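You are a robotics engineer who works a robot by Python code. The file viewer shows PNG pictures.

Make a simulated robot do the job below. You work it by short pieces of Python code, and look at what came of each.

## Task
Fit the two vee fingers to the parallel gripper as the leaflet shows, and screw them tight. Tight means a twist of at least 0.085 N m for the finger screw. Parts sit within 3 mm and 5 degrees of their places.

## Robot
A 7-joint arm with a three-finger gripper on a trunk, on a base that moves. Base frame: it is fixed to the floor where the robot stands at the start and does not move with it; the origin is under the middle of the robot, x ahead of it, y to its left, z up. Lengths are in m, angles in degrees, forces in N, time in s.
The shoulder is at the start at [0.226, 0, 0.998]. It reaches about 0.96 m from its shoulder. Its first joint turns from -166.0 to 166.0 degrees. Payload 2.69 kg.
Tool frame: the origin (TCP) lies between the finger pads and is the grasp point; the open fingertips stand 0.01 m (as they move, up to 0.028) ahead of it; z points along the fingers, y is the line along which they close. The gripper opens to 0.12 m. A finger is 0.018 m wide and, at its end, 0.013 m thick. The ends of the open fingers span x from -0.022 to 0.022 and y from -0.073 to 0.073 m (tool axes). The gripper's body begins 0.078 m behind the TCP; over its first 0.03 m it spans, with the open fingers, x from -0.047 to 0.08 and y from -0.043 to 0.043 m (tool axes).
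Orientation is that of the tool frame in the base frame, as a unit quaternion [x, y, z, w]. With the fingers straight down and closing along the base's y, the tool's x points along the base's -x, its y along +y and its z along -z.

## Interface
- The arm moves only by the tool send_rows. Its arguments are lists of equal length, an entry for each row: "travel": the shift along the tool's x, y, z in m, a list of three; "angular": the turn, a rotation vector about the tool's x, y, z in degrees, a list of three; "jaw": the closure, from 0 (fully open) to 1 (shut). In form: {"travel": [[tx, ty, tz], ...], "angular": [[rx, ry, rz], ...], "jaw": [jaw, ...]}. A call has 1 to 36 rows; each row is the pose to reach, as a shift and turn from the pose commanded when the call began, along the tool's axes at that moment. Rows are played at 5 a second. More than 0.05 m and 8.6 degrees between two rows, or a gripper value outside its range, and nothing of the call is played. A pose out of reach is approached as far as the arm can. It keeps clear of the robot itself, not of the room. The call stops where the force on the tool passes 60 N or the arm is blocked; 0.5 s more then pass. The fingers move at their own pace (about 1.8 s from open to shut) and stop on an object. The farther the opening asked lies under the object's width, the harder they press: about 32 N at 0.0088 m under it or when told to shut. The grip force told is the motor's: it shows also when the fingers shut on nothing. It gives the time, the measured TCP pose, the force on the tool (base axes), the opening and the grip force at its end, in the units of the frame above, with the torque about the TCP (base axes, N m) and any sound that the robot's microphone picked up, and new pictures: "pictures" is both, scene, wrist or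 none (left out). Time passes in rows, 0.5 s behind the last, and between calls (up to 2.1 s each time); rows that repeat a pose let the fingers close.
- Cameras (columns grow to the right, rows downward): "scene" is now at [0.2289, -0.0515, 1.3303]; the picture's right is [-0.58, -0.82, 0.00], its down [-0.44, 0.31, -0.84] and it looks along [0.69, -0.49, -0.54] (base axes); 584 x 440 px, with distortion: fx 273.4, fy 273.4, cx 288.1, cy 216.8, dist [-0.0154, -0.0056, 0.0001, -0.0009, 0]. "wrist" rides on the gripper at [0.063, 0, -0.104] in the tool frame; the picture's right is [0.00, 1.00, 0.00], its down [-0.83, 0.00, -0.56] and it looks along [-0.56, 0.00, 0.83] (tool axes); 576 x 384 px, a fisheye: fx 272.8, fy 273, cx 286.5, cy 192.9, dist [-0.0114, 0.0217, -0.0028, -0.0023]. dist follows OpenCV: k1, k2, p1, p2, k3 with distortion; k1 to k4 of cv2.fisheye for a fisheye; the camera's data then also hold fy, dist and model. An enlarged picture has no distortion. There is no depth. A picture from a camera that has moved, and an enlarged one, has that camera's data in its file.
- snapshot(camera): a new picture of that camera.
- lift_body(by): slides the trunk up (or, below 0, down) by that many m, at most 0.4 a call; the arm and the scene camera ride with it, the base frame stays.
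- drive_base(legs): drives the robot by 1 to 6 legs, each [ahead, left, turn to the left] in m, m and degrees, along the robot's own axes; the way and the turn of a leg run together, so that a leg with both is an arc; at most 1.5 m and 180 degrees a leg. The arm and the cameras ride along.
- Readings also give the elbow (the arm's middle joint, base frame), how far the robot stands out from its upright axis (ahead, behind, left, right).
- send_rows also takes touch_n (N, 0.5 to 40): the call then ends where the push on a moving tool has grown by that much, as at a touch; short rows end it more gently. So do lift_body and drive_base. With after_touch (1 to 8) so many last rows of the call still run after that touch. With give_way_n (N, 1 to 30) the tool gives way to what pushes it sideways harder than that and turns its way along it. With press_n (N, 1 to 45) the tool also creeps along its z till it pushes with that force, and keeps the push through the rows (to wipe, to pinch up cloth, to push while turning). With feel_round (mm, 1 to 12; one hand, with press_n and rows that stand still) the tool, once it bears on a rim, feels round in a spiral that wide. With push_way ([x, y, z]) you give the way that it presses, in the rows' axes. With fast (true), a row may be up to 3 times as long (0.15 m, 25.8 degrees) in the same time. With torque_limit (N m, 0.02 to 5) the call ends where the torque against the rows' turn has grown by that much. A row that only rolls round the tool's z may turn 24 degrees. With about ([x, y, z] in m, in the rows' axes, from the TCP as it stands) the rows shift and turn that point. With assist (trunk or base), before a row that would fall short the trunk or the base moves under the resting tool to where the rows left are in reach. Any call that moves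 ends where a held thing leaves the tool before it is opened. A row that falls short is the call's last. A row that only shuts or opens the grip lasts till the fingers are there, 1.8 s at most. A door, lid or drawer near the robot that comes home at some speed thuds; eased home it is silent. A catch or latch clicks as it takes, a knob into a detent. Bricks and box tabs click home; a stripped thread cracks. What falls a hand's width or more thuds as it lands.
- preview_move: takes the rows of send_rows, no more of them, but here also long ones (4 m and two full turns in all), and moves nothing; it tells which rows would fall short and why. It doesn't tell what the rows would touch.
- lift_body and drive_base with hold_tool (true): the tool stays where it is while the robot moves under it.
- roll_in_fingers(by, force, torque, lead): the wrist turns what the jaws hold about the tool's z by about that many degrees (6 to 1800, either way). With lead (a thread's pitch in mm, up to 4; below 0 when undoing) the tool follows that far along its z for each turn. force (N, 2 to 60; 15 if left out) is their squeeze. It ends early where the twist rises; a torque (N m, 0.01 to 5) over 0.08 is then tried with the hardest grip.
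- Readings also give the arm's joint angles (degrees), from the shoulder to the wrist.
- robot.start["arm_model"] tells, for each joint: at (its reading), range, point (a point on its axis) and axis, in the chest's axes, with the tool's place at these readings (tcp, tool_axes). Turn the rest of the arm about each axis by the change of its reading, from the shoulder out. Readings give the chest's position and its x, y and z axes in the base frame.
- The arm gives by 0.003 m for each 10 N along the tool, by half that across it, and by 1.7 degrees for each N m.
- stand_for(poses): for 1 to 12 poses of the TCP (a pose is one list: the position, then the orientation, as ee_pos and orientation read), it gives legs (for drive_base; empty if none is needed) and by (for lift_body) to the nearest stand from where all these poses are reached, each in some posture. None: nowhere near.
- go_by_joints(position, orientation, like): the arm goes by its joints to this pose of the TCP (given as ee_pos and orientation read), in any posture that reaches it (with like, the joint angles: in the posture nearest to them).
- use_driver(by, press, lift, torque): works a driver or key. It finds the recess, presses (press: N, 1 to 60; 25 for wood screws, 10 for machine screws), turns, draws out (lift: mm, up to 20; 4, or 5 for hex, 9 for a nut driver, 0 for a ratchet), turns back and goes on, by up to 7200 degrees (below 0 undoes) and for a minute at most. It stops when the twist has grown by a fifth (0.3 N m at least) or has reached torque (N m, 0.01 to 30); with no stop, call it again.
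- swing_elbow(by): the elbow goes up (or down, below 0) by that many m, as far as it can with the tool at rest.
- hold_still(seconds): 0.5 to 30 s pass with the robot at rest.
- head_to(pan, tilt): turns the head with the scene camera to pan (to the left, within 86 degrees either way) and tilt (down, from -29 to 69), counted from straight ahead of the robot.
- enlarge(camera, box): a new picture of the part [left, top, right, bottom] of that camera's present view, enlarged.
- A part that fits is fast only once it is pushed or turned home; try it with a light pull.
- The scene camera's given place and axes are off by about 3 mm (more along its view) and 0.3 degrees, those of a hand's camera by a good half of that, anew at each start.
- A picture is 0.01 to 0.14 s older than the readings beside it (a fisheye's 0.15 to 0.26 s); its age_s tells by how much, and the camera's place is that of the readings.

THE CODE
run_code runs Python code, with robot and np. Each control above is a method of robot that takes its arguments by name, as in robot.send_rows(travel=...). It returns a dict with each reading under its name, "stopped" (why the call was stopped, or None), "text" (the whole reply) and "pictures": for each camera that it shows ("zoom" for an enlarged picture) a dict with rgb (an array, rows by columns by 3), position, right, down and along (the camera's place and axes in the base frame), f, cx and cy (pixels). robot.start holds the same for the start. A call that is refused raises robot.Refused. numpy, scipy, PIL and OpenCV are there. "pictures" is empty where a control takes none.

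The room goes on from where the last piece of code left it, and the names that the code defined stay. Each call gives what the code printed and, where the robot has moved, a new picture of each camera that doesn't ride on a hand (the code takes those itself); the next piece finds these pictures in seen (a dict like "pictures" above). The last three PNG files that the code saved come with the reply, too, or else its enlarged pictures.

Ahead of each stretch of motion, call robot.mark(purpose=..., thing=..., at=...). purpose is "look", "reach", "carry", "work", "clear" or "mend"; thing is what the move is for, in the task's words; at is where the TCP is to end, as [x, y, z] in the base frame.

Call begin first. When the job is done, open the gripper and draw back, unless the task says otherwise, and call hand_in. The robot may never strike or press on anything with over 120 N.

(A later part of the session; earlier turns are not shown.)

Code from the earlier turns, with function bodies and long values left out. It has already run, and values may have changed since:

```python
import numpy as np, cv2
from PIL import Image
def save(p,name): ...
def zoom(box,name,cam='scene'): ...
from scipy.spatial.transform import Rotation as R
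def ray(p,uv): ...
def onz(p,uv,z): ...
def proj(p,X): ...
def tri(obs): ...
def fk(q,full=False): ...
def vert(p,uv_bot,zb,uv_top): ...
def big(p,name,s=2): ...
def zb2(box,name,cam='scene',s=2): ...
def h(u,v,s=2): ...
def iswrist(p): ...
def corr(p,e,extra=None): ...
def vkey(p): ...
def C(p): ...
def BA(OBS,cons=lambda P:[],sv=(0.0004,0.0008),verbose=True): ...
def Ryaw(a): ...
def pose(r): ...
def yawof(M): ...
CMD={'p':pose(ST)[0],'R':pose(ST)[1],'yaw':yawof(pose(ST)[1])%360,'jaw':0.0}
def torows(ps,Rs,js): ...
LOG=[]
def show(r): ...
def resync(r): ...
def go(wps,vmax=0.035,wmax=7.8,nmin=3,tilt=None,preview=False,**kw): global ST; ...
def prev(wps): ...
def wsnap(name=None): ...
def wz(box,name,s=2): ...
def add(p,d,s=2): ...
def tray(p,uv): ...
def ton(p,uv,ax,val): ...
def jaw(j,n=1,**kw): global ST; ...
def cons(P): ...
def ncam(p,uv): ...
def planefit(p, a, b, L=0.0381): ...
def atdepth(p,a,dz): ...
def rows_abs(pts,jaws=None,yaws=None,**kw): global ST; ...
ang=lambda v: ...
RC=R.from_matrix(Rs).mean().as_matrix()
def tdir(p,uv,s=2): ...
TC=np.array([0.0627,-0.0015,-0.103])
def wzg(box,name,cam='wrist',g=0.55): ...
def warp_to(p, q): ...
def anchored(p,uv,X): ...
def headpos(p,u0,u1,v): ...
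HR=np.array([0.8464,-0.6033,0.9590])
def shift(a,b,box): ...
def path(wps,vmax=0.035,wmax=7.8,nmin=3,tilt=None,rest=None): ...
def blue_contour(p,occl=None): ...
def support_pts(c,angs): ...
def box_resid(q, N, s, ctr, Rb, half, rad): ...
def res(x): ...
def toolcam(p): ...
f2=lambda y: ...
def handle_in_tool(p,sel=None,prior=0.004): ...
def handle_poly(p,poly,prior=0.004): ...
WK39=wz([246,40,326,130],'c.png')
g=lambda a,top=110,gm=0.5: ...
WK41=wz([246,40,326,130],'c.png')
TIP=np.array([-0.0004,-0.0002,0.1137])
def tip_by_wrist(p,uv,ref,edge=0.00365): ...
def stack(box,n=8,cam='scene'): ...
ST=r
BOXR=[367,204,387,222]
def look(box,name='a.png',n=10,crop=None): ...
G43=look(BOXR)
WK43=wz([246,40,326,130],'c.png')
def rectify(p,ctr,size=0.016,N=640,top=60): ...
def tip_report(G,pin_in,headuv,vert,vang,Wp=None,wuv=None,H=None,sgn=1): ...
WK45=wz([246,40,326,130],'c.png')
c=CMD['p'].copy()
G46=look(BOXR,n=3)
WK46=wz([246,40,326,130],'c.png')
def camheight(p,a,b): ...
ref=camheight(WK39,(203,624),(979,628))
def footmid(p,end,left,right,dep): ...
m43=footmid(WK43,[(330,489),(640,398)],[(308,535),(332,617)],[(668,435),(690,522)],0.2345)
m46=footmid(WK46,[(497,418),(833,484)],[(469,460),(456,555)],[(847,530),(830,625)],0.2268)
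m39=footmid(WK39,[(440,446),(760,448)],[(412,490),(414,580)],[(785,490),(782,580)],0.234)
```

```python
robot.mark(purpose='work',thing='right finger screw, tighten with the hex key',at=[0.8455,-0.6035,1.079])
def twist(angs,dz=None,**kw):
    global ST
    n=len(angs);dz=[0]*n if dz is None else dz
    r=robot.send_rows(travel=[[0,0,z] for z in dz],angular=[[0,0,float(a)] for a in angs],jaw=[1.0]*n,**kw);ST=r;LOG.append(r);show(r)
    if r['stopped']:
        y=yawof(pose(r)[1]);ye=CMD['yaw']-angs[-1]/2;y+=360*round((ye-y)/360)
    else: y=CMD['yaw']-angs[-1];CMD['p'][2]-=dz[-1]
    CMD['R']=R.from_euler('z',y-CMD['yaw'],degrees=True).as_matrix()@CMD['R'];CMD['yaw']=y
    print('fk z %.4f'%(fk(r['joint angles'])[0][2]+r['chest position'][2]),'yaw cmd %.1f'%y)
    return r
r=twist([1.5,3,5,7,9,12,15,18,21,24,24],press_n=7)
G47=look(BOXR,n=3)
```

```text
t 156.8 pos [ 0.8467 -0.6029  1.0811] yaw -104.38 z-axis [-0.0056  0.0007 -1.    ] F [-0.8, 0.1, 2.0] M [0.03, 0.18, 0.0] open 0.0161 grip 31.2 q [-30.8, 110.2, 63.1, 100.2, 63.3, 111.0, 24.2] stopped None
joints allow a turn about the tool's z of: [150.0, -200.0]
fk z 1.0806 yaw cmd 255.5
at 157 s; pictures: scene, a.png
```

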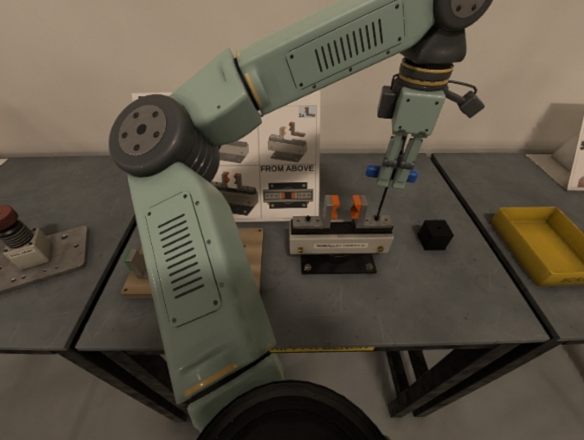

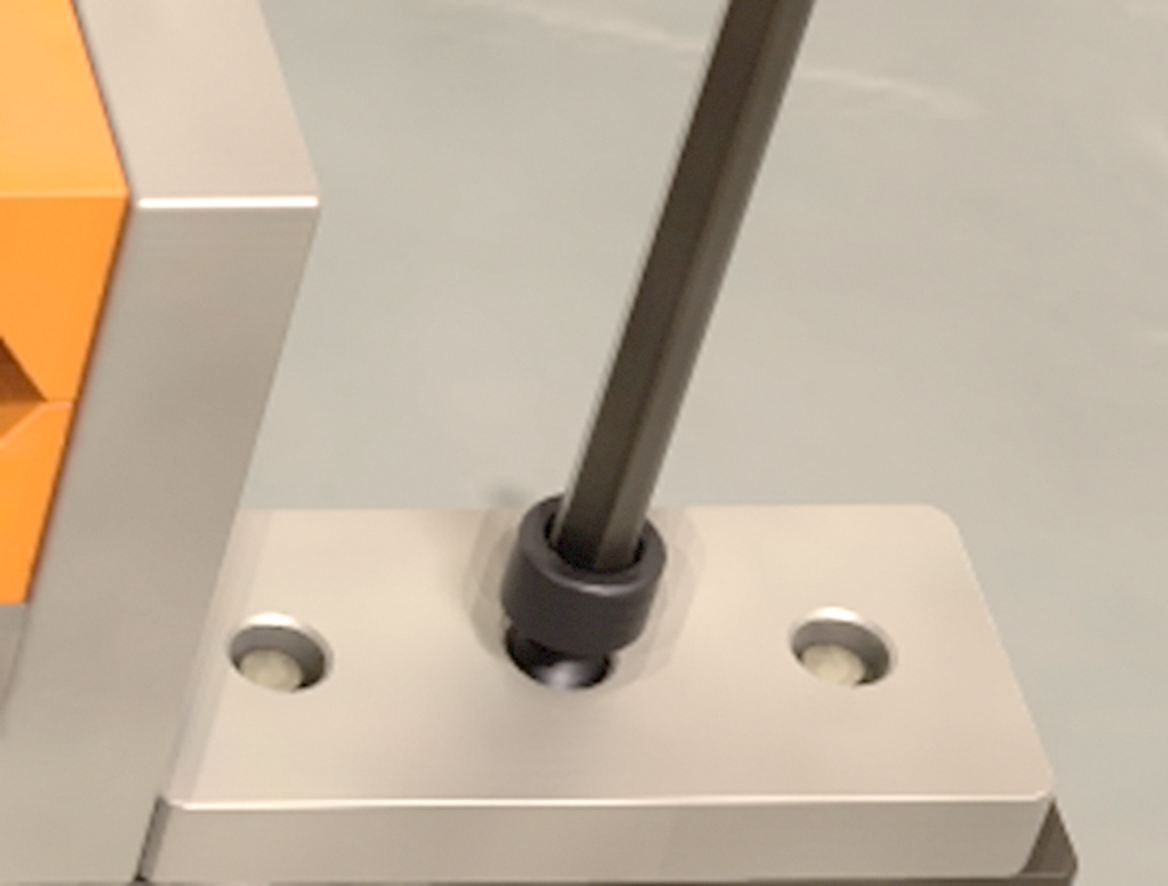

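```python
def twist2(angs,shifts,**kw):
    # shifts: base-frame offsets for the first rows; later rows keep the last one
    global ST
    n=len(angs);sh=[np.array(s_,float) for s_ in shifts];sh+= [sh[-1]]*(n-len(sh))
    r=robot.send_rows(travel=[(CMD['R'].T@s_).tolist() for s_ in sh],angular=[[0,0,float(a)] for a in angs],jaw=[1.0]*n,**kw);ST=r;LOG.append(r);show(r)
    if r['stopped']:
        y=yawof(pose(r)[1]);ye=CMD['yaw']-angs[-1]/2;y+=360*round((ye-y)/360)
    else: y=CMD['yaw']-angs[-1]
    CMD['p']=CMD['p']+sh[-1]
    CMD['R']=R.from_euler('z',y-CMD['yaw'],degrees=True).as_matrix()@CMD['R'];CMD['yaw']=y
    print('fk z %.4f'%(fk(r['joint angles'])[0][2]+r['chest position'][2]),'yaw cmd %.1f'%y)
    return r
CMD['p'][2]=1.080
r=twist2([6,14,32,52,72,92,112,128,136,136],[[-0.0005,0,-0.0007],[-0.001,0,-0.0013]],torque_limit=0.15)
G48=look(BOXR,n=3)
```

```text
t 159.0 pos [ 0.8451 -0.6031  1.079 ] yaw 119.59 z-axis [-0.0012  0.0099 -0.9999] F [-0.2, 2.9, 2.1] M [0.22, 0.02, 0.03] open 0.0161 grip 31.9 q [-29.3, 107.7, 61.2, 100.5, 65.5, 113.9, 158.7] stopped None
joints allow a turn about the tool's z of: [10.0, -340.0]
fk z 1.0803 yaw cmd 119.5
at 159 s; pictures: scene, a.png
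```

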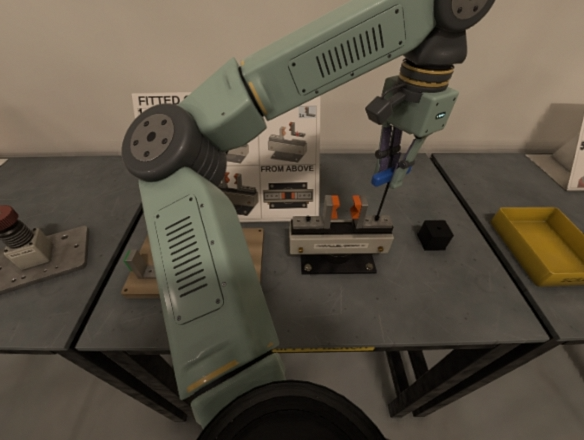

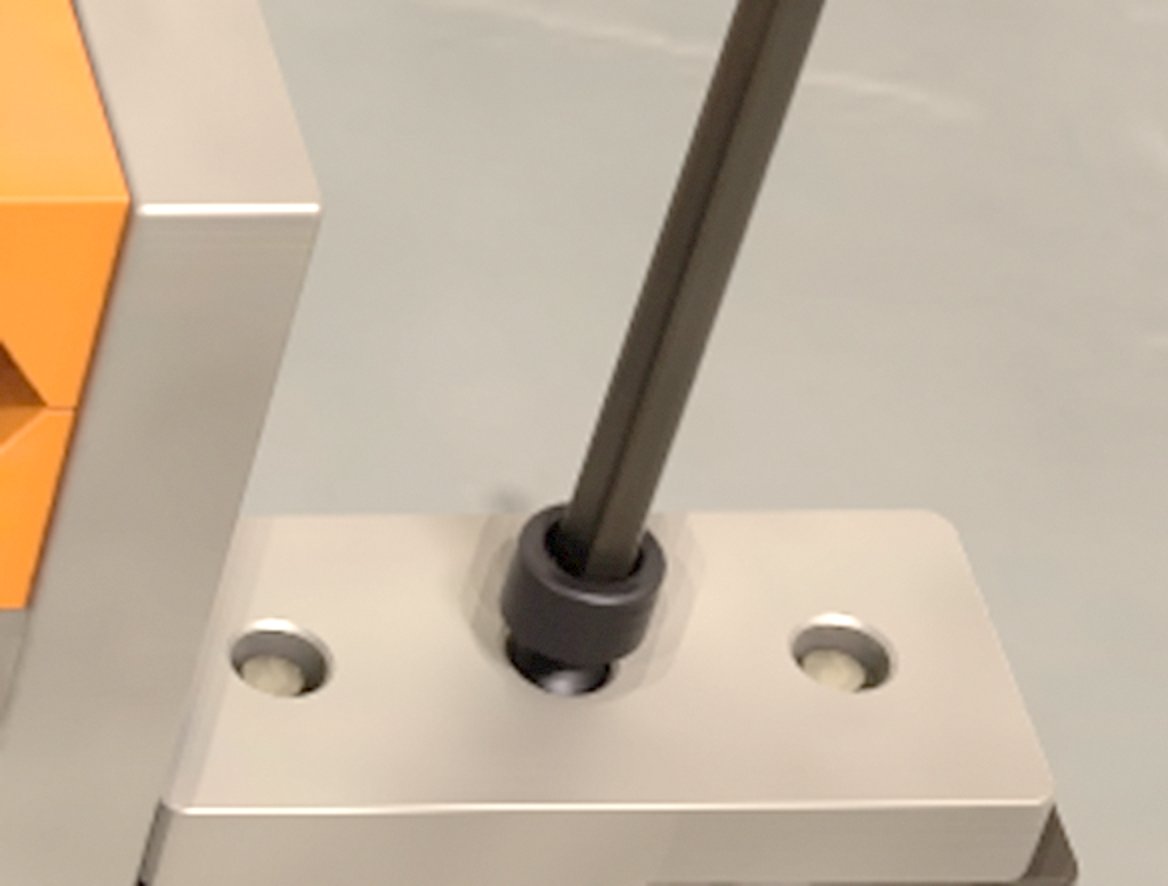

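```python
def back(total,shift,lift=0.0062,low=0.0):
    sx,sy=shift
    sh=[[0,0,lift*0.4],[0,0,lift*0.85],[sx*.3,sy*.3,lift],[sx*.6,sy*.6,lift],[sx,sy,lift]]
    an=[-1,-2,-8,-16,-24]
    n=int(np.ceil((total-24-16)/23.5));mid=list(-np.linspace(24,total-16,n+1)[1:])
    an+=mid+[-(total-8),-(total-2),-total,-total]
    sh+=[[sx,sy,lift]]*n+[[sx,sy,lift-low*.3],[sx,sy,lift-low*.7],[sx,sy,lift-low],[sx,sy,lift-low]]
    global ST
    r=robot.send_rows(travel=[(CMD['R'].T@np.array(s_,float)).tolist() for s_ in sh],angular=[[0,0,float(a)] for a in an],jaw=[1.0]*len(an));ST=r;LOG.append(r);show(r)
    CMD['p']=CMD['p']+sh[-1];CMD['R']=R.from_euler('z',total,degrees=True).as_matrix()@CMD['R'];CMD['yaw']+=total
    print('fk z %.4f'%(fk(r['joint angles'])[0][2]+r['chest position'][2]),'yaw cmd %.1f'%CMD['yaw'])
    return r
r=back(302,(0.0008,0.0012))
G49=look(BOXR,n=6)
Image.fromarray(rectify(C(G49),HR+[0,0,0.0098],top=80)).save('b.png')
WK49=wz([226,40,346,170],'c.png')
```

```text
t 163.3 pos [ 0.8461 -0.6035  1.0848] yaw 61.59 z-axis [-0.0027  0.0007 -1.    ] F [0.2, -0.5, 0.0] M [0.0, -0.02, -0.01] open 0.0161 grip 32.3 q [-35.0, 119.1, 69.1, 99.7, 56.7, 103.1, -136.5] stopped None
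joints allow a turn about the tool's z of: [310.0, -30.0]
fk z 1.0847 yaw cmd 421.5
at 163 s; pictures: scene, a.png, b.png, c.png
```

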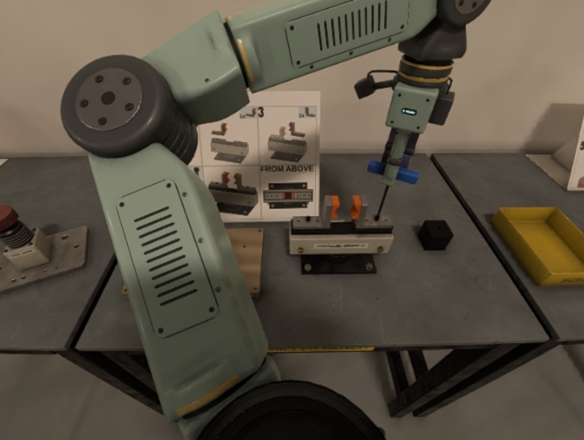

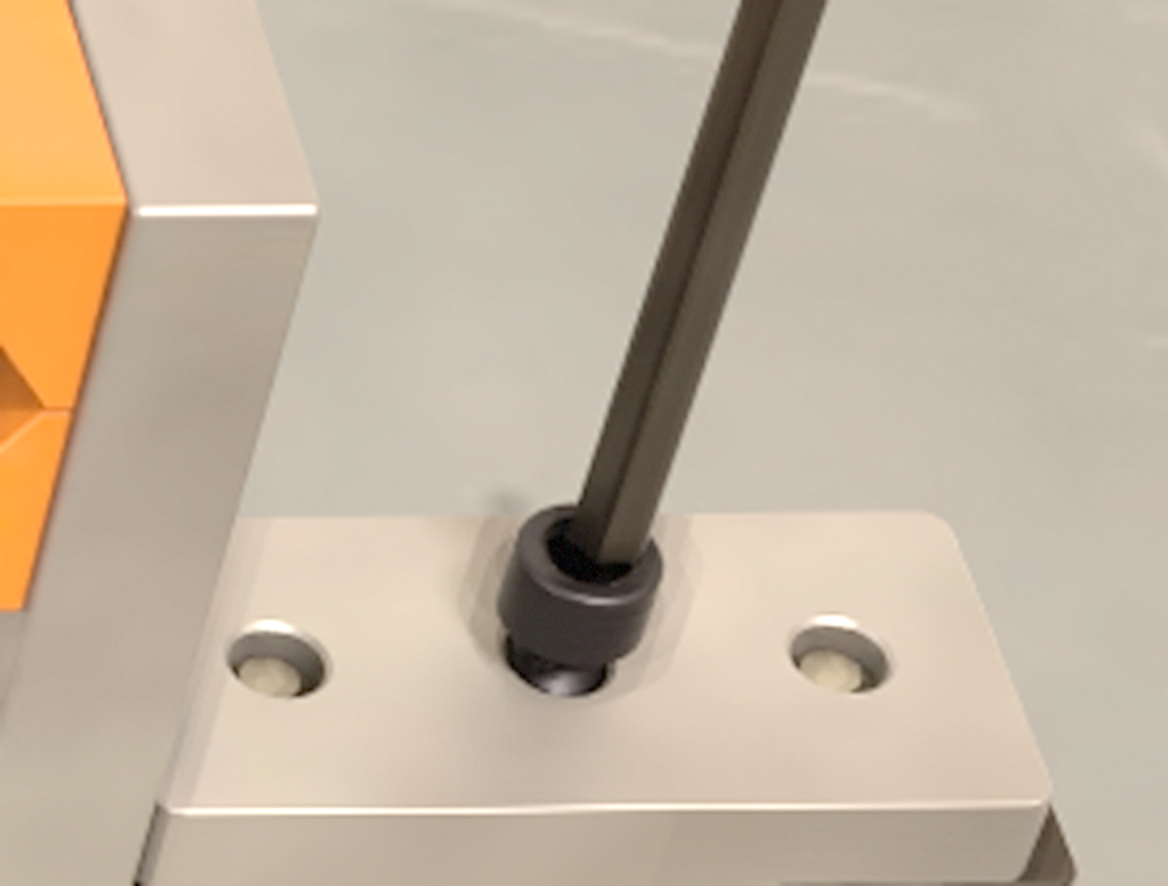

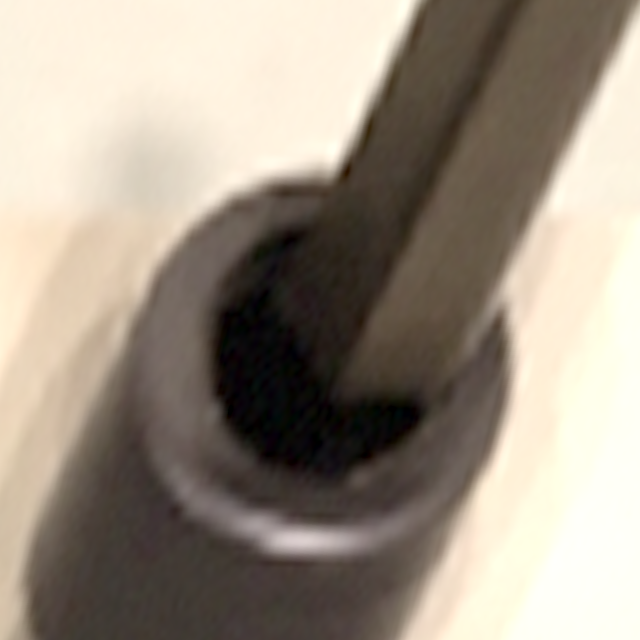

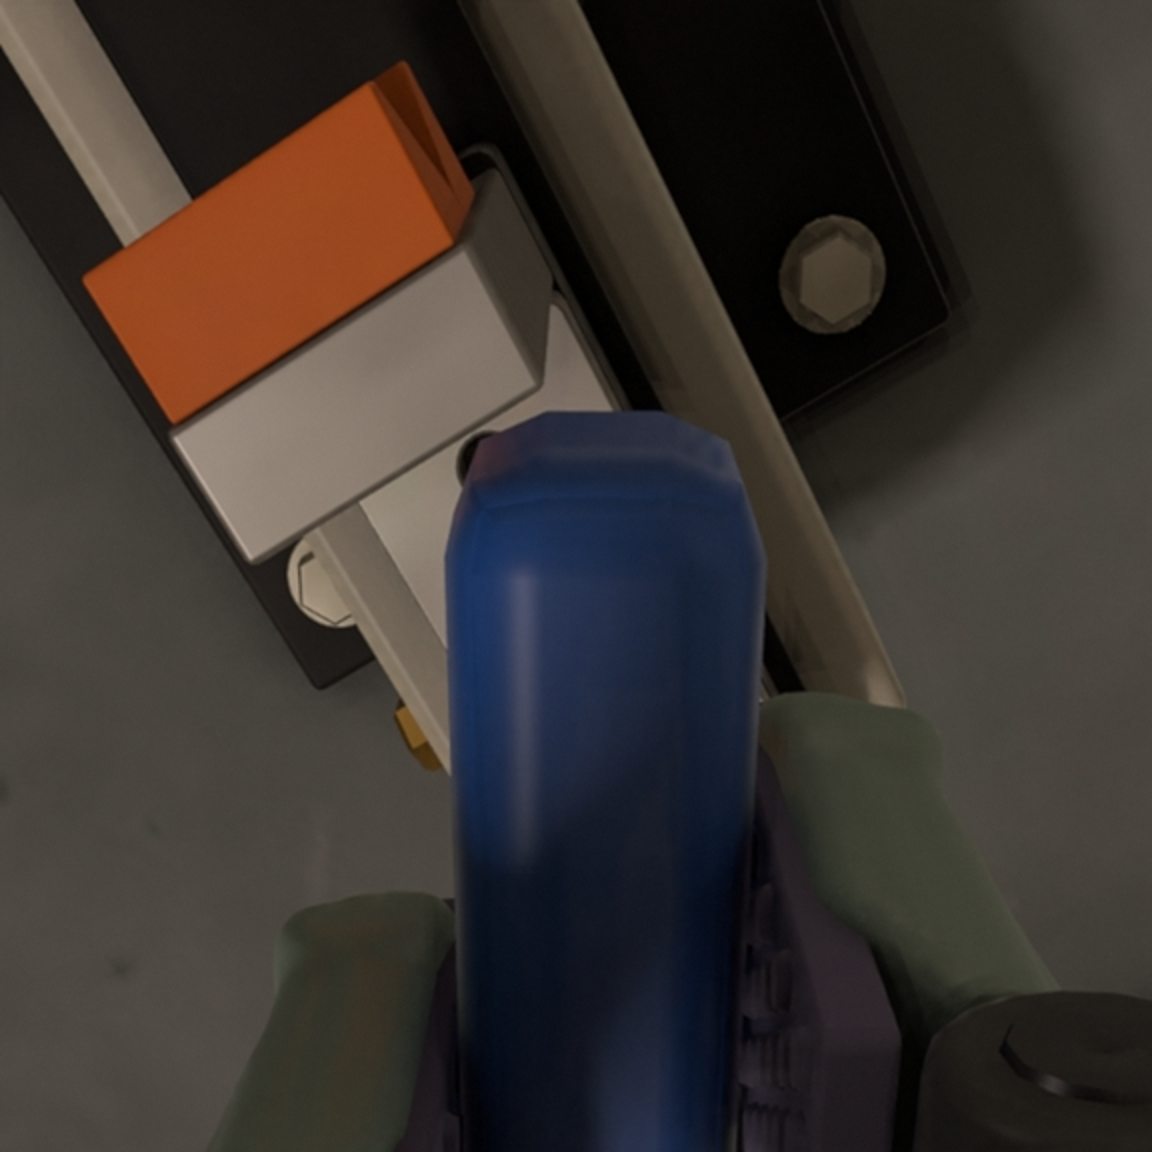

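```python
HI=HR+[0,0.01905,0]
tw=tip_by_wrist(WK49,(490,466),HI,0);print('wrist tip-hole',(tw-HR)*1e3)
qs,head=tip_report(G49,(278,658),(589,549),(597,561),151.5)
```

```text
wrist tip-hole [ 0.9077 -1.1526 12.0386]
head [ 0.      0.2757 10.105 ]
-0.001 scene: tip - head [-1.     -0.4678  2.3709]
0 scene: tip - head [ 0.     -0.9511  1.362 ]
0.001 scene: tip - head [ 1.     -1.4344  0.3532]
at 163 s; pictures: none, as the robot has not moved
```

```python
def seat(shift,depth,turn=4,tn=6):
    sx,sy=shift
    sh=[[sx*.7,sy*.7,0],[sx,sy,0]]+[[sx,sy,-depth*a] for a in (.15,.3,.45,.6,.8,1,1)]
    an=[0,0]+list(turn*np.array([0,.15,.35,.6,.8,1,1]))
    global ST
    r=robot.send_rows(travel=[(CMD['R'].T@np.array(s_,float)).tolist() for s_ in sh],angular=[[0,0,float(a)] for a in an],jaw=[1.0]*len(an),touch_n=tn);ST=r;LOG.append(r);show(r)
    y=CMD['yaw']-turn;CMD['p']=CMD['p']+sh[-1]
    if r['stopped']:
        y=yawof(pose(r)[1]);y+=360*round((CMD['yaw']-y)/360);CMD['p'][2]=r['ee_pos'][2]
    CMD['R']=R.from_euler('z',y-CMD['yaw'],degrees=True).as_matrix()@CMD['R'];CMD['yaw']=y
    print('fk z %.4f'%(fk(r['joint angles'])[0][2]+r['chest position'][2]),'yaw cmd %.1f'%CMD['yaw'])
    return r
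r=seat((-0.0005,0.0012),0.005)
G50=look(BOXR,n=3)
```

```text
t 165.3 pos [ 0.8463 -0.6011  1.0808] yaw 57.74 z-axis [-0.0008 -0.0027 -1.    ] F [1.2, 0.3, 4.5] M [0.02, -0.16, -0.02] open 0.0161 grip 31.8 q [-35.4, 118.1, 68.6, 100.8, 57.5, 103.0, -133.3] stopped None
joints allow a turn about the tool's z of: [310.0, -40.0]
fk z 1.0790 yaw cmd 417.5
at 165 s; pictures: scene, a.png
```

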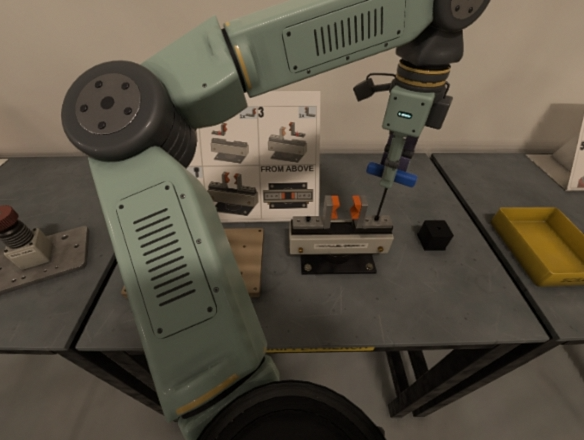

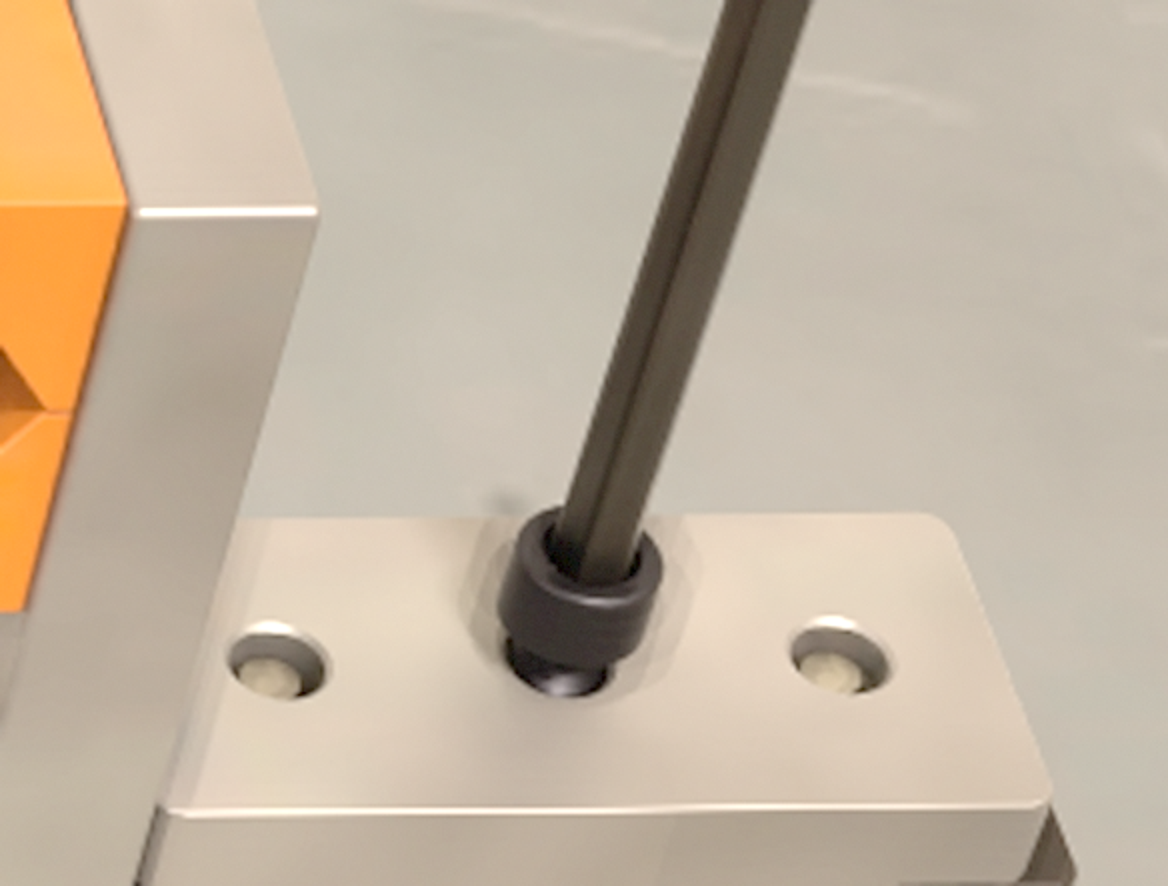

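```python
def stroke(total,tl=0.15,step=23.5):
    n=int(np.ceil((total-22)/step));an=[10]+list(np.linspace(10,total-12,n+1)[1:])+[total-2,total]
    return twist2(an,[[0,0,0]],torque_limit=tl)
def back(total,lift=0.0052):
    n=int(np.ceil((total-26)/23.5));mid=list(-np.linspace(14,total-12,n+1)[1:])
    an=[0,0,0,-14]+mid+[-(total-2),-total]
    sh=[[0,0,lift*0.4],[0,0,lift*0.85]]+[[0,0,lift]]*(len(an)-2)
    global ST
    r=robot.send_rows(travel=[(CMD['R'].T@np.array(s_,float)).tolist() for s_ in sh],angular=[[0,0,float(a)] for a in an],jaw=[1.0]*len(an));ST=r;LOG.append(r);show(r)
    CMD['p']=CMD['p']+sh[-1];CMD['R']=R.from_euler('z',total,degrees=True).as_matrix()@CMD['R'];CMD['yaw']+=total
    print('fk z %.4f'%(fk(r['joint angles'])[0][2]+r['chest position'][2]),'yaw cmd %.1f'%CMD['yaw'])
    return r
r=stroke(298)
G51=look(BOXR,'b.png',n=3)
if not r['stopped']:
    r=back(302,0.005)
    G52=look(BOXR,n=5)
    WK52=wz([226,40,346,170],'c.png')
```

```text
t 168.7 pos [ 0.8466 -0.6023  1.0798] yaw 119.33 z-axis [-0.0079  0.0023 -1.    ] F [-1.0, -1.0, 3.7] M [-0.09, 0.11, 0.01] open 0.0161 grip 31.7 q [-30.0, 108.3, 61.7, 100.1, 64.6, 113.0, 159.7] stopped None
joints allow a turn about the tool's z of: [10.0, -340.0]
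fk z 1.0787 yaw cmd 119.5
t 172.8 pos [ 0.846  -0.6029  1.0833] yaw 61.44 z-axis [-0.0017 -0.001  -1.    ] F [-0.5, -0.1, -0.6] M [-0.06, 0.02, -0.03] open 0.0161 grip 32.3 q [-34.7, 117.8, 68.0, 100.3, 57.7, 104.1, -137.4] stopped None
joints allow a turn about the tool's z of: [310.0, -30.0]
fk z 1.0827 yaw cmd 421.5
at 173 s; pictures: scene, b.png, a.png, c.png
```

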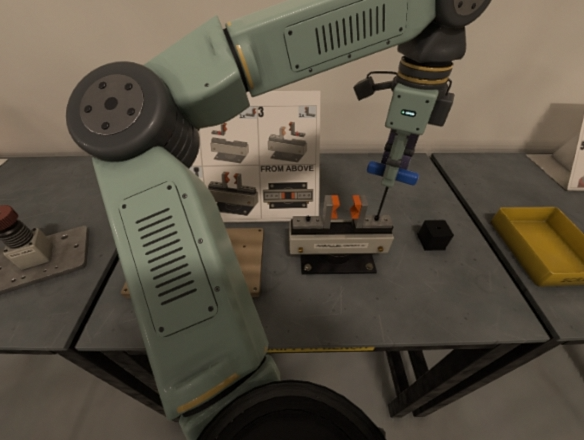

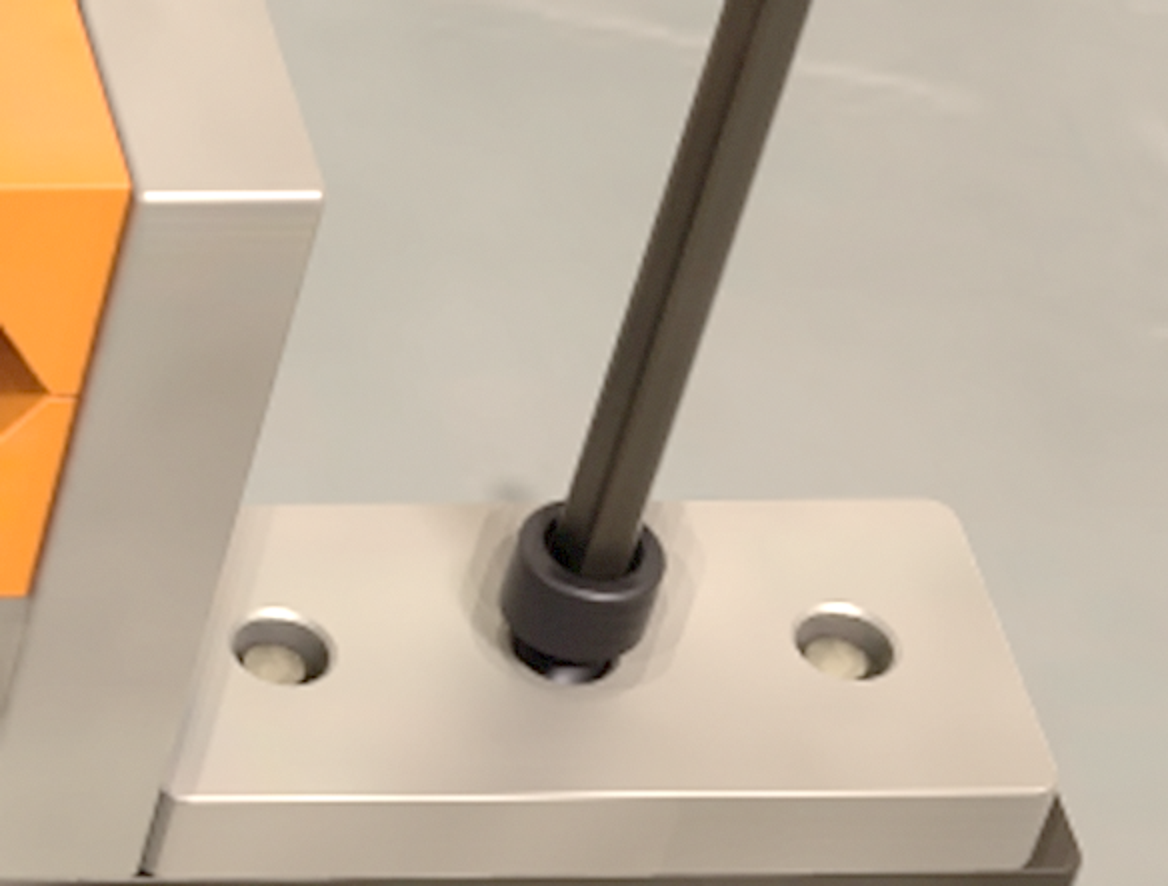

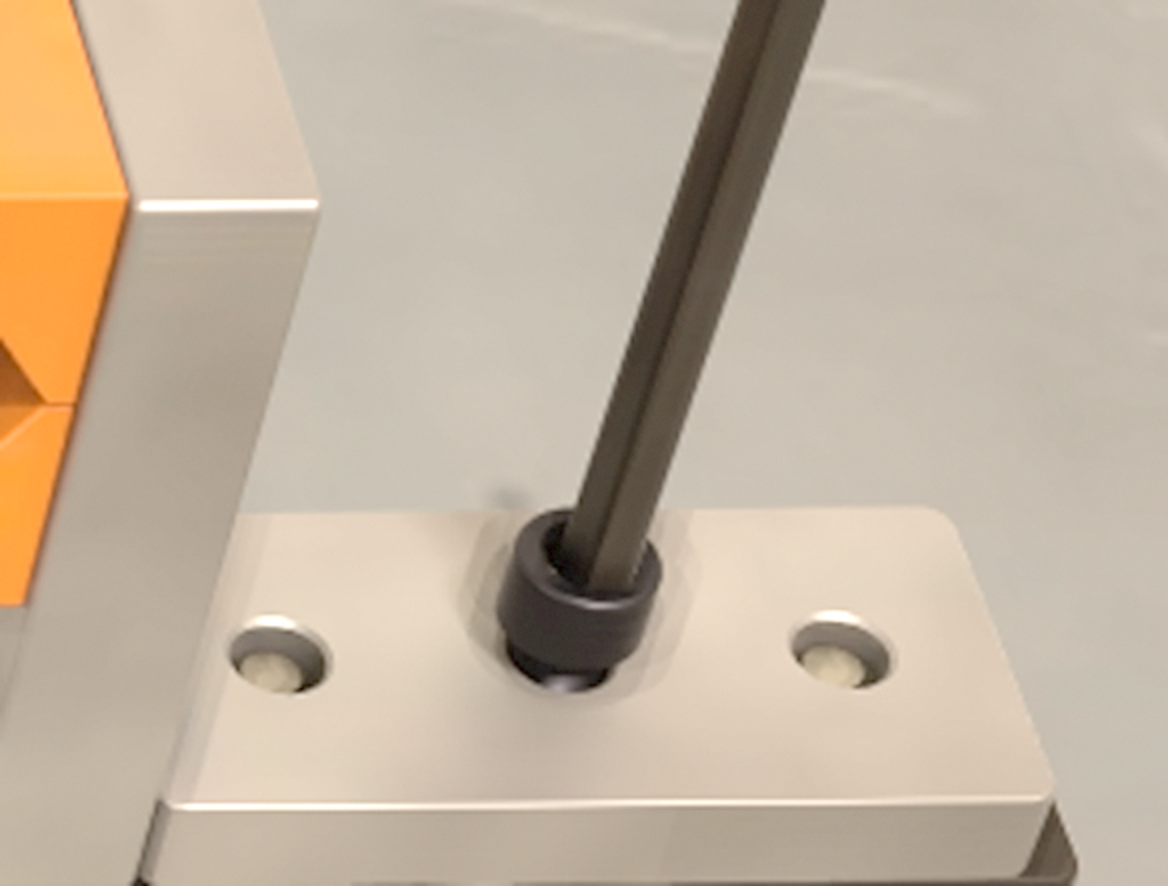

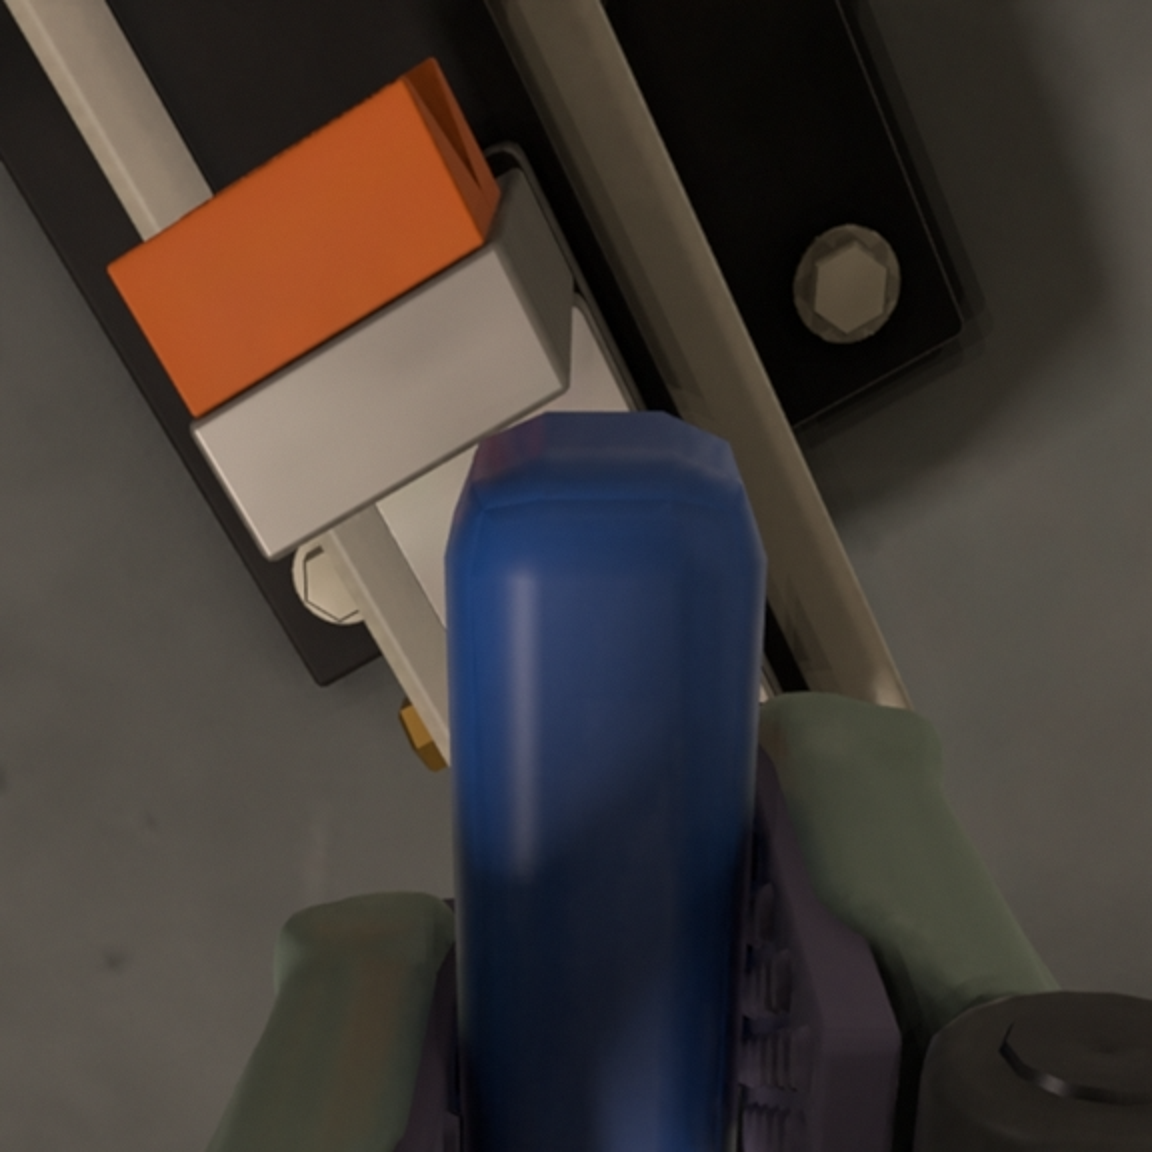

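```python
ZP=1.0128
def post_ref(p,c1,c2):
    # offset of the key's tip from the middle of two corners of the post's top
    t,M=pose(p['_st']);d1=M@tdir(p,c1);d2=M@tdir(p,c2);d1/=-d1[2];d2/=-d2[2]
    dep=C(p)['position'][2]-ZP;X1=M@TC+d1*dep;X2=M@TC+d2*dep
    e=X1-X2;rot=R.from_euler('z',-((ang(e)+90)%180-90),degrees=True)
    print('width',np.linalg.norm(e)*1e3,'dir',ang(e))
    return rot.apply(M@TIP-(X1+X2)/2)*1e3
o49=post_ref(WK49,(541,386),(252,563));o52=post_ref(WK52,(568,390),(272,560));print(o49,o52,o52-o49+[0.5,-1.25,0])
qs,head=tip_report(G52,(281,655),(588,554),(585,589),151.5)
```

```text
width 27.228108940445228 dir 1.4059908450730267
width 27.120108001362766 dir -0.18092263929630767
[  0.2004 -31.5589 -41.7614] [ -0.8789 -30.9472 -43.2998] [-0.5793 -0.6382 -1.5384]
head [0.     0.3894 9.3431]
-0.001 scene: tip - head [-1.     -0.2353  0.2147]
0 scene: tip - head [ 0.     -0.7183 -0.8014]
0.001 scene: tip - head [ 1.     -1.2012 -1.8174]
at 173 s; pictures: none, as the robot has not moved
```

```python
def fkz(r): return (fk(r['joint angles'])[0][2]+r['chest position'][2]+r['ee_pos'][2])/2
z0=fkz(r)
r=seat((0.001,0.0004),0.0044)
print('sank',z0-fkz(r))
if z0-fkz(r)>0.0028 and not r['stopped']:
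    r=stroke(298)
    G53=look(BOXR,'b.png',n=3)
    if not r['stopped']:
        r=back(302,0.0058)
G54=look(BOXR,n=5)
WK54=wz([226,40,346,170],'c.png')
```

```text
t 175.2 pos [ 0.8468 -0.6013  1.0831] yaw 57.64 z-axis [ 0.0035  0.0019 -1.    ] F [0.1, -0.3, 0.3] M [0.01, -0.03, 0.02] open 0.0161 grip 31.6 q [-34.7, 117.2, 67.7, 100.3, 58.4, 104.5, -133.6] stopped stopped in row 9: the force on the tool changed by as much as was asked; the commanded pose now lies on the row's line, as far along as the tool got
joints allow a turn about the tool's z of: [310.0, -40.0]
stopped in row 9: the force on the tool changed by as much as was asked; the commanded pose now lies on the row's line, as far along as the tool got
fk z 1.0820 yaw cmd 417.6
sank 0.0004212828506355848
at 175 s; pictures: scene, a.png, c.png
```

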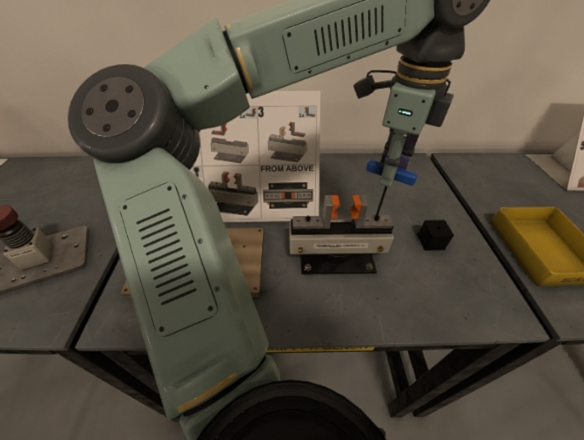

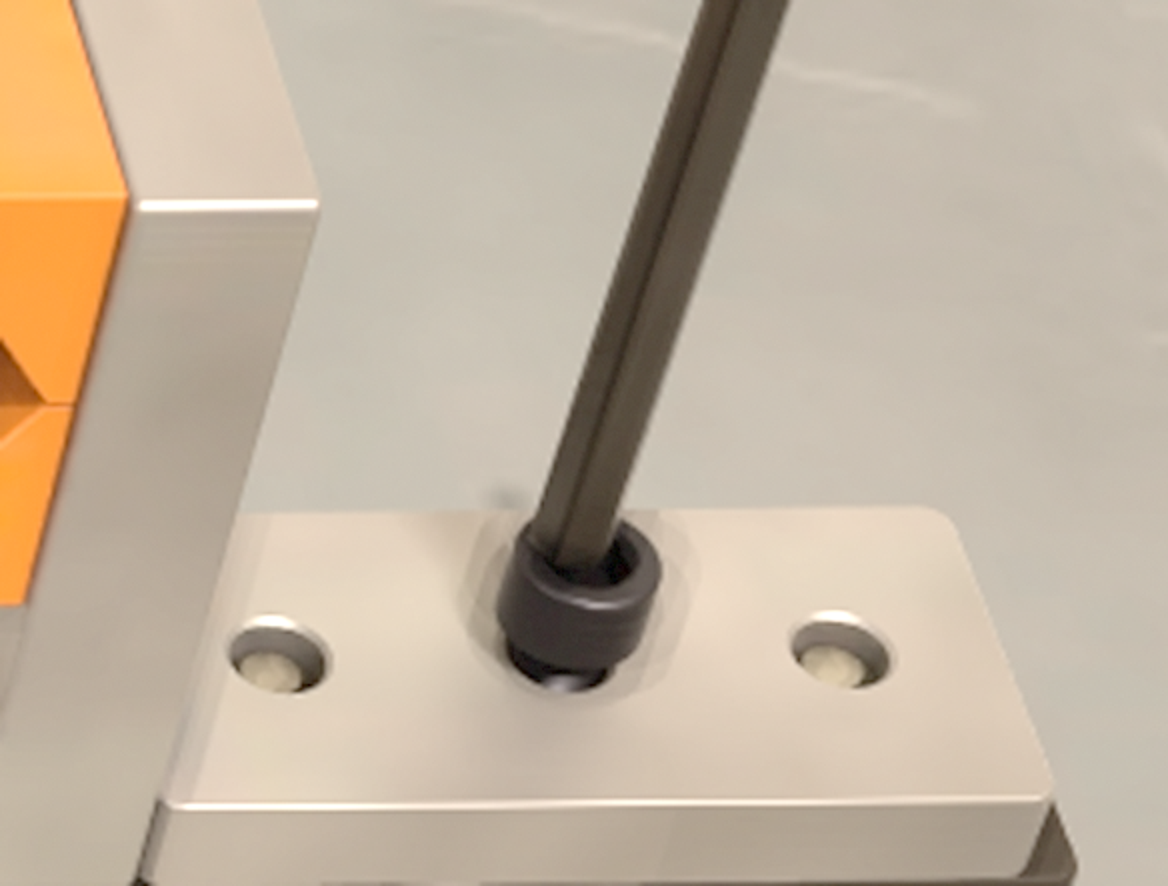

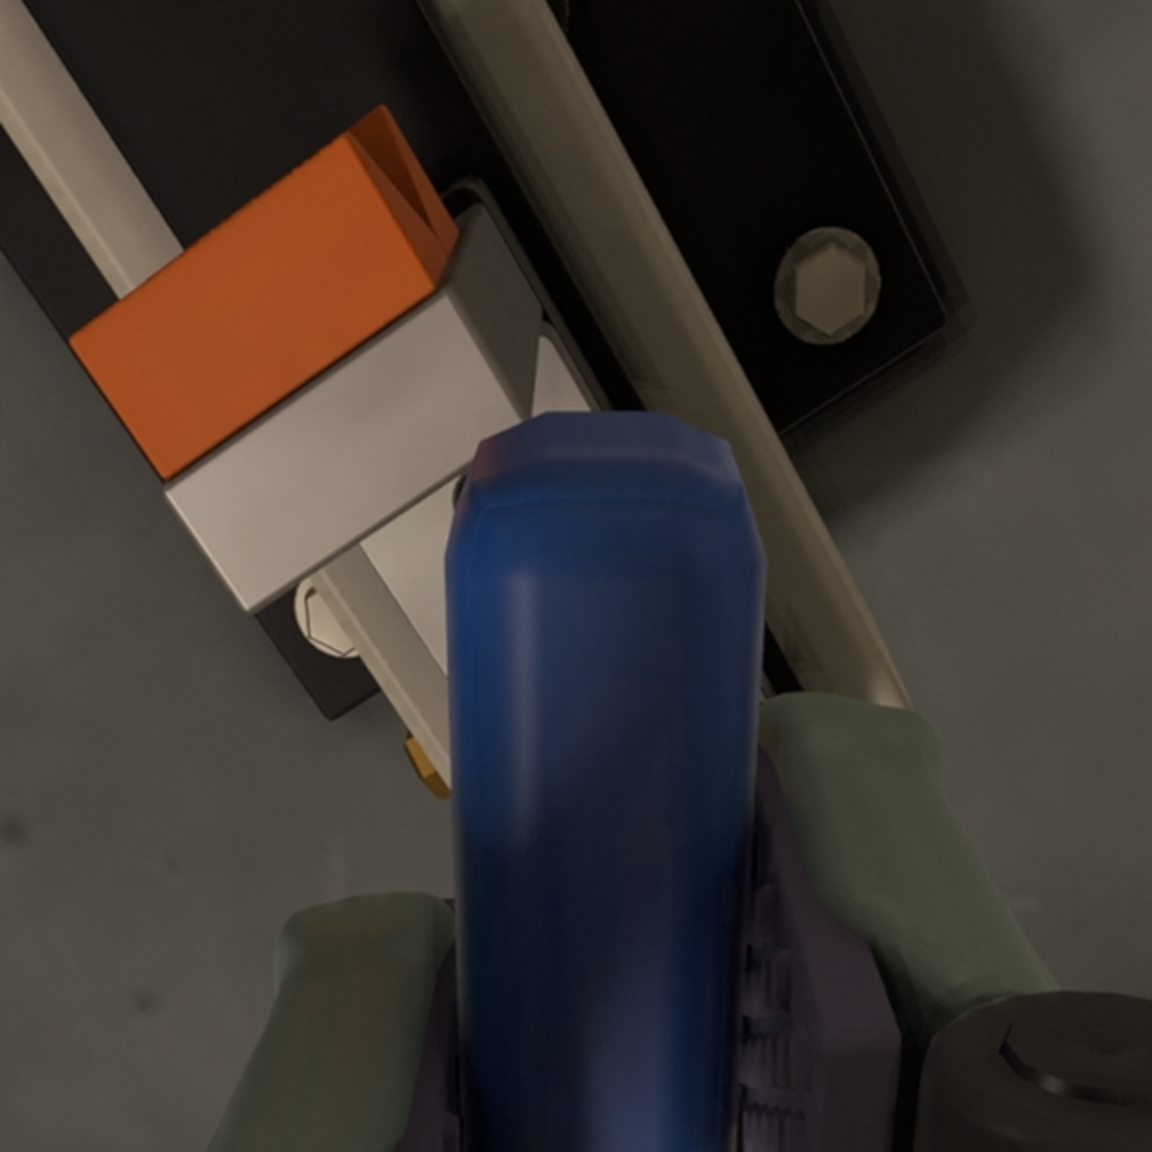

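```python
qs,head=tip_report(G54,(281,655),(588,554),(553,565),147.6)
def post_ref2(p,c1,c2,back=0):
    return post_ref(p,c1,c2)
a=post_ref(WK49,(463,245),(170,432));b=post_ref(WK52,(491,248),(192,427));c_=post_ref(WK54,(444,289),(163,490));print(b-a+[0.5,-1.25,0],c_-a+[0.5,-1.25,0])
```

```text
head [0.     0.3791 9.3421]
-0.001 scene: tip - head [-1.      2.2136  2.4163]
0 scene: tip - head [0.     1.7379 1.4069]
0.001 scene: tip - head [1.     1.2622 0.3975]
width 26.983139112503775 dir 1.2728780832067408
width 26.74729514777007 dir -0.2861163735300927
width 26.969518132586764 dir 0.2873279180689073
[-0.4283 -0.5985 -1.5384] [ 1.2773  1.1283 -1.5738]
at 175 s; pictures: none, as the robot has not moved
```

```python
def wrect(p,zref,ctr,half=(0.02,0.018),ppm=10000):
    # plane z=zref seen by the hand camera, in base axes relative to the key's tip; rows: x, columns: y
    t,M=pose(p['_st']);dep=C(p)['position'][2]-zref;cam=M@(TC-TIP)
    xs=ctr[0]+np.arange(-half[0]*ppm,half[0]*ppm)/ppm;ys=ctr[1]+np.arange(-half[1]*ppm,half[1]*ppm)/ppm
    X,Y=np.meshgrid(xs,ys,indexing='ij');D=np.stack([X-cam[0],Y-cam[1],np.full_like(X,-dep)],-1)@M@RC
    u=(D[...,0]/D[...,2]*p['f']+p['cx']).astype(np.float32);v=(D[...,1]/D[...,2]*p['f']+p['cy']).astype(np.float32)
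    return cv2.remap(p['rgb'].astype(np.float32),u,v,cv2.INTER_LINEAR),xs,ys
def feat(im):
    s=im.sum(-1)+30;a=cv2.GaussianBlur(np.log(s),(0,0),1.5);b=cv2.GaussianBlur((im[...,0]-im[...,2])/s,(0,0),1.5)
    gm=lambda z:np.hypot(cv2.Sobel(z,cv2.CV_32F,1,0),cv2.Sobel(z,cv2.CV_32F,0,1))
    return np.minimum(gm(a)+4*gm(b),0.8).astype(np.float32)
def bluemask(im): return cv2.dilate((im[...,2]>im[...,0]+6).astype(np.uint8),np.ones((15,15),np.uint8))==0
class Reg:
    def __init__(s,p,off,zref,ctr,half): s.a=(zref,ctr,half);s.im,s.xs,s.ys=wrect(p,*s.a);s.off=np.array(off,float)
    def __call__(s,p):
        im,_,_=wrect(p,*s.a);W=np.eye(2,3,dtype=np.float32);m=(bluemask(im)&bluemask(s.im)).astype(np.uint8)
        for sg in (14,7,3,1.5):
            cc,W=cv2.findTransformECC(cv2.GaussianBlur(feat(s.im),(0,0),sg),cv2.GaussianBlur(feat(im),(0,0),sg),W,cv2.MOTION_EUCLIDEAN,(3,100,1e-6),m,1)
        # where the screw's axis (at -off from the tip in the first picture) lies now
        q=np.array([(-s.off[1]-s.ys[0])*1e4,(-s.off[0]-s.xs[0])*1e4,1]);u=W@q
        return -np.array([s.xs[0]+u[1]/1e4,s.ys[0]+u[0]/1e4]),cc
REG=Reg(WK49,(0.0005,-0.00125),ZP,(0,0.044),(0.018,0.0165))
for p in (WK49,WK52,WK54): o,cc=REG(p);print(o*1e3,cc)
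def shaft_offset(G,tmpl,H):
    # sideways offset of the shaft from the screw's axis, across the scene camera's line of sight
    T,box,uv0,X0=tmpl;gr=lambda p:np.asarray(p['rgb'],np.float32).mean(-1)
    x0,y0,x1,y1=box;rs=cv2.matchTemplate(gr(G),gr(T)[y0:y1,x0:x1],cv2.TM_CCOEFF_NORMED);_,_,_,(bx,by)=cv2.minMaxLoc(rs)
    sub=lambda a,b,c:(a-c)/(2*(a-2*b+c));dx=bx-x0+sub(*rs[by,bx-1:bx+2]);dy=by-y0+sub(*rs[by-1:by+2,bx])
    qs,_=anchored(G,(uv0[0]+2*dx,uv0[1]+2*dy),X0);a=gr(G);out=[]
    n=np.cross(H-qs['position'],[0,0,1.]);n/=np.linalg.norm(n)
    for z in np.linspace(0.020,0.030,8):
        u,v=proj(qs,H+[0,0,z])[0];v=int(round(v));seg=a[v,int(u)-45:int(u)+45];d=np.diff(cv2.GaussianBlur(seg[None],(0,0),1.0)[0])
        bg=np.median(np.r_[seg[:6],seg[-6:]]);dark=np.where(seg<bg*0.72)[0];uc=int(u)-45+(dark[0]+dark[-1])/2
        o,dd=ray(qs,(uc,v));X=o+dd*np.linalg.norm((H-o)[:2])/np.linalg.norm(dd[:2]);out.append((X-H)@n)
    return np.median(out),n[:2],qs
TR=(G43,(105,295,180,360),(281,654),HR+[0,0.01905,0]);AXR=HR+[0,0.00036,0]
for G in (G43,G47,G49,G50,G52,G54): s_,n_,_=shaft_offset(G,TR,AXR);print(round(s_*1e3,2),n_)
```

```text
[ 0.5  -1.25] 0.9999999905006173
[-0.6163 -0.7581] 0.8659185822929799
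[1.4903 1.0466] 0.8564511178298826
0.38 [-0.4337 -0.9011]
0.18 [-0.4335 -0.9012]
0.84 [-0.4336 -0.9011]
0.05 [-0.4337 -0.901 ]
0.75 [-0.4338 -0.901 ]
-1.34 [-0.4335 -0.9011]
at 175 s; pictures: none, as the robot has not moved
```

```python
CUR=dict(reg=REG,tmpl=TR,ax=AXR,box=BOXR,wbox=[226,40,346,170])
def measure():
    Wp=robot.enlarge(camera='wrist',box=CUR['wbox'])['pictures']['zoom'];Wp['_w']=True;Wp['_st']=ST
    G=stack(CUR['box'],2);o,cc=CUR['reg'](Wp);s_,n_,_=shaft_offset(G,CUR['tmpl'],CUR['ax'])
    f=o-n_*0.8*(o@n_-(s_-0.0001));print('offset mm: wrist',np.round(o*1e3,2),'cc %.2f'%cc,'scene side %.2f'%(s_*1e3),'fused',np.round(f*1e3,2));CUR['W'],CUR['G']=Wp,G
    return f
def nudge(d,dz=0,dyaw=0):
    c=CMD['p'].copy();d=np.r_[d,0];z=np.array([0,0,dz]);y=CMD['yaw']
    return rows_abs([c+z+d*0.4,c+z+d,c+z+d],yaws=[y+dyaw*.5,y+dyaw,y+dyaw])
r=nudge(np.array([-0.0012,-0.00085]),0.0012,3.5)
o=measure()
```

```text
t 175.9 pos [ 0.8448 -0.6028  1.0817] yaw 61.18 z-axis [ 0.0017  0.001  -1.    ] F [0.6, 1.0, -1.1] M [0.01, -0.01, 0.03] open 0.0161 grip 31.6 q [-34.9, 118.0, 68.1, 100.4, 57.6, 103.9, -137.1] stopped None
joints allow a turn about the tool's z of: [310.0, -30.0]
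cmd [ 0.8457 -0.6014  1.0843] err mm [-0.9  -1.45 -2.6 ]
offset mm: wrist [-0.12  0.37] cc 0.92 scene side 0.47 fused [-0.35 -0.1 ]
at 176 s; pictures: scene, 288_zoom.png, 289_zoom.png, 290_zoom.png
```

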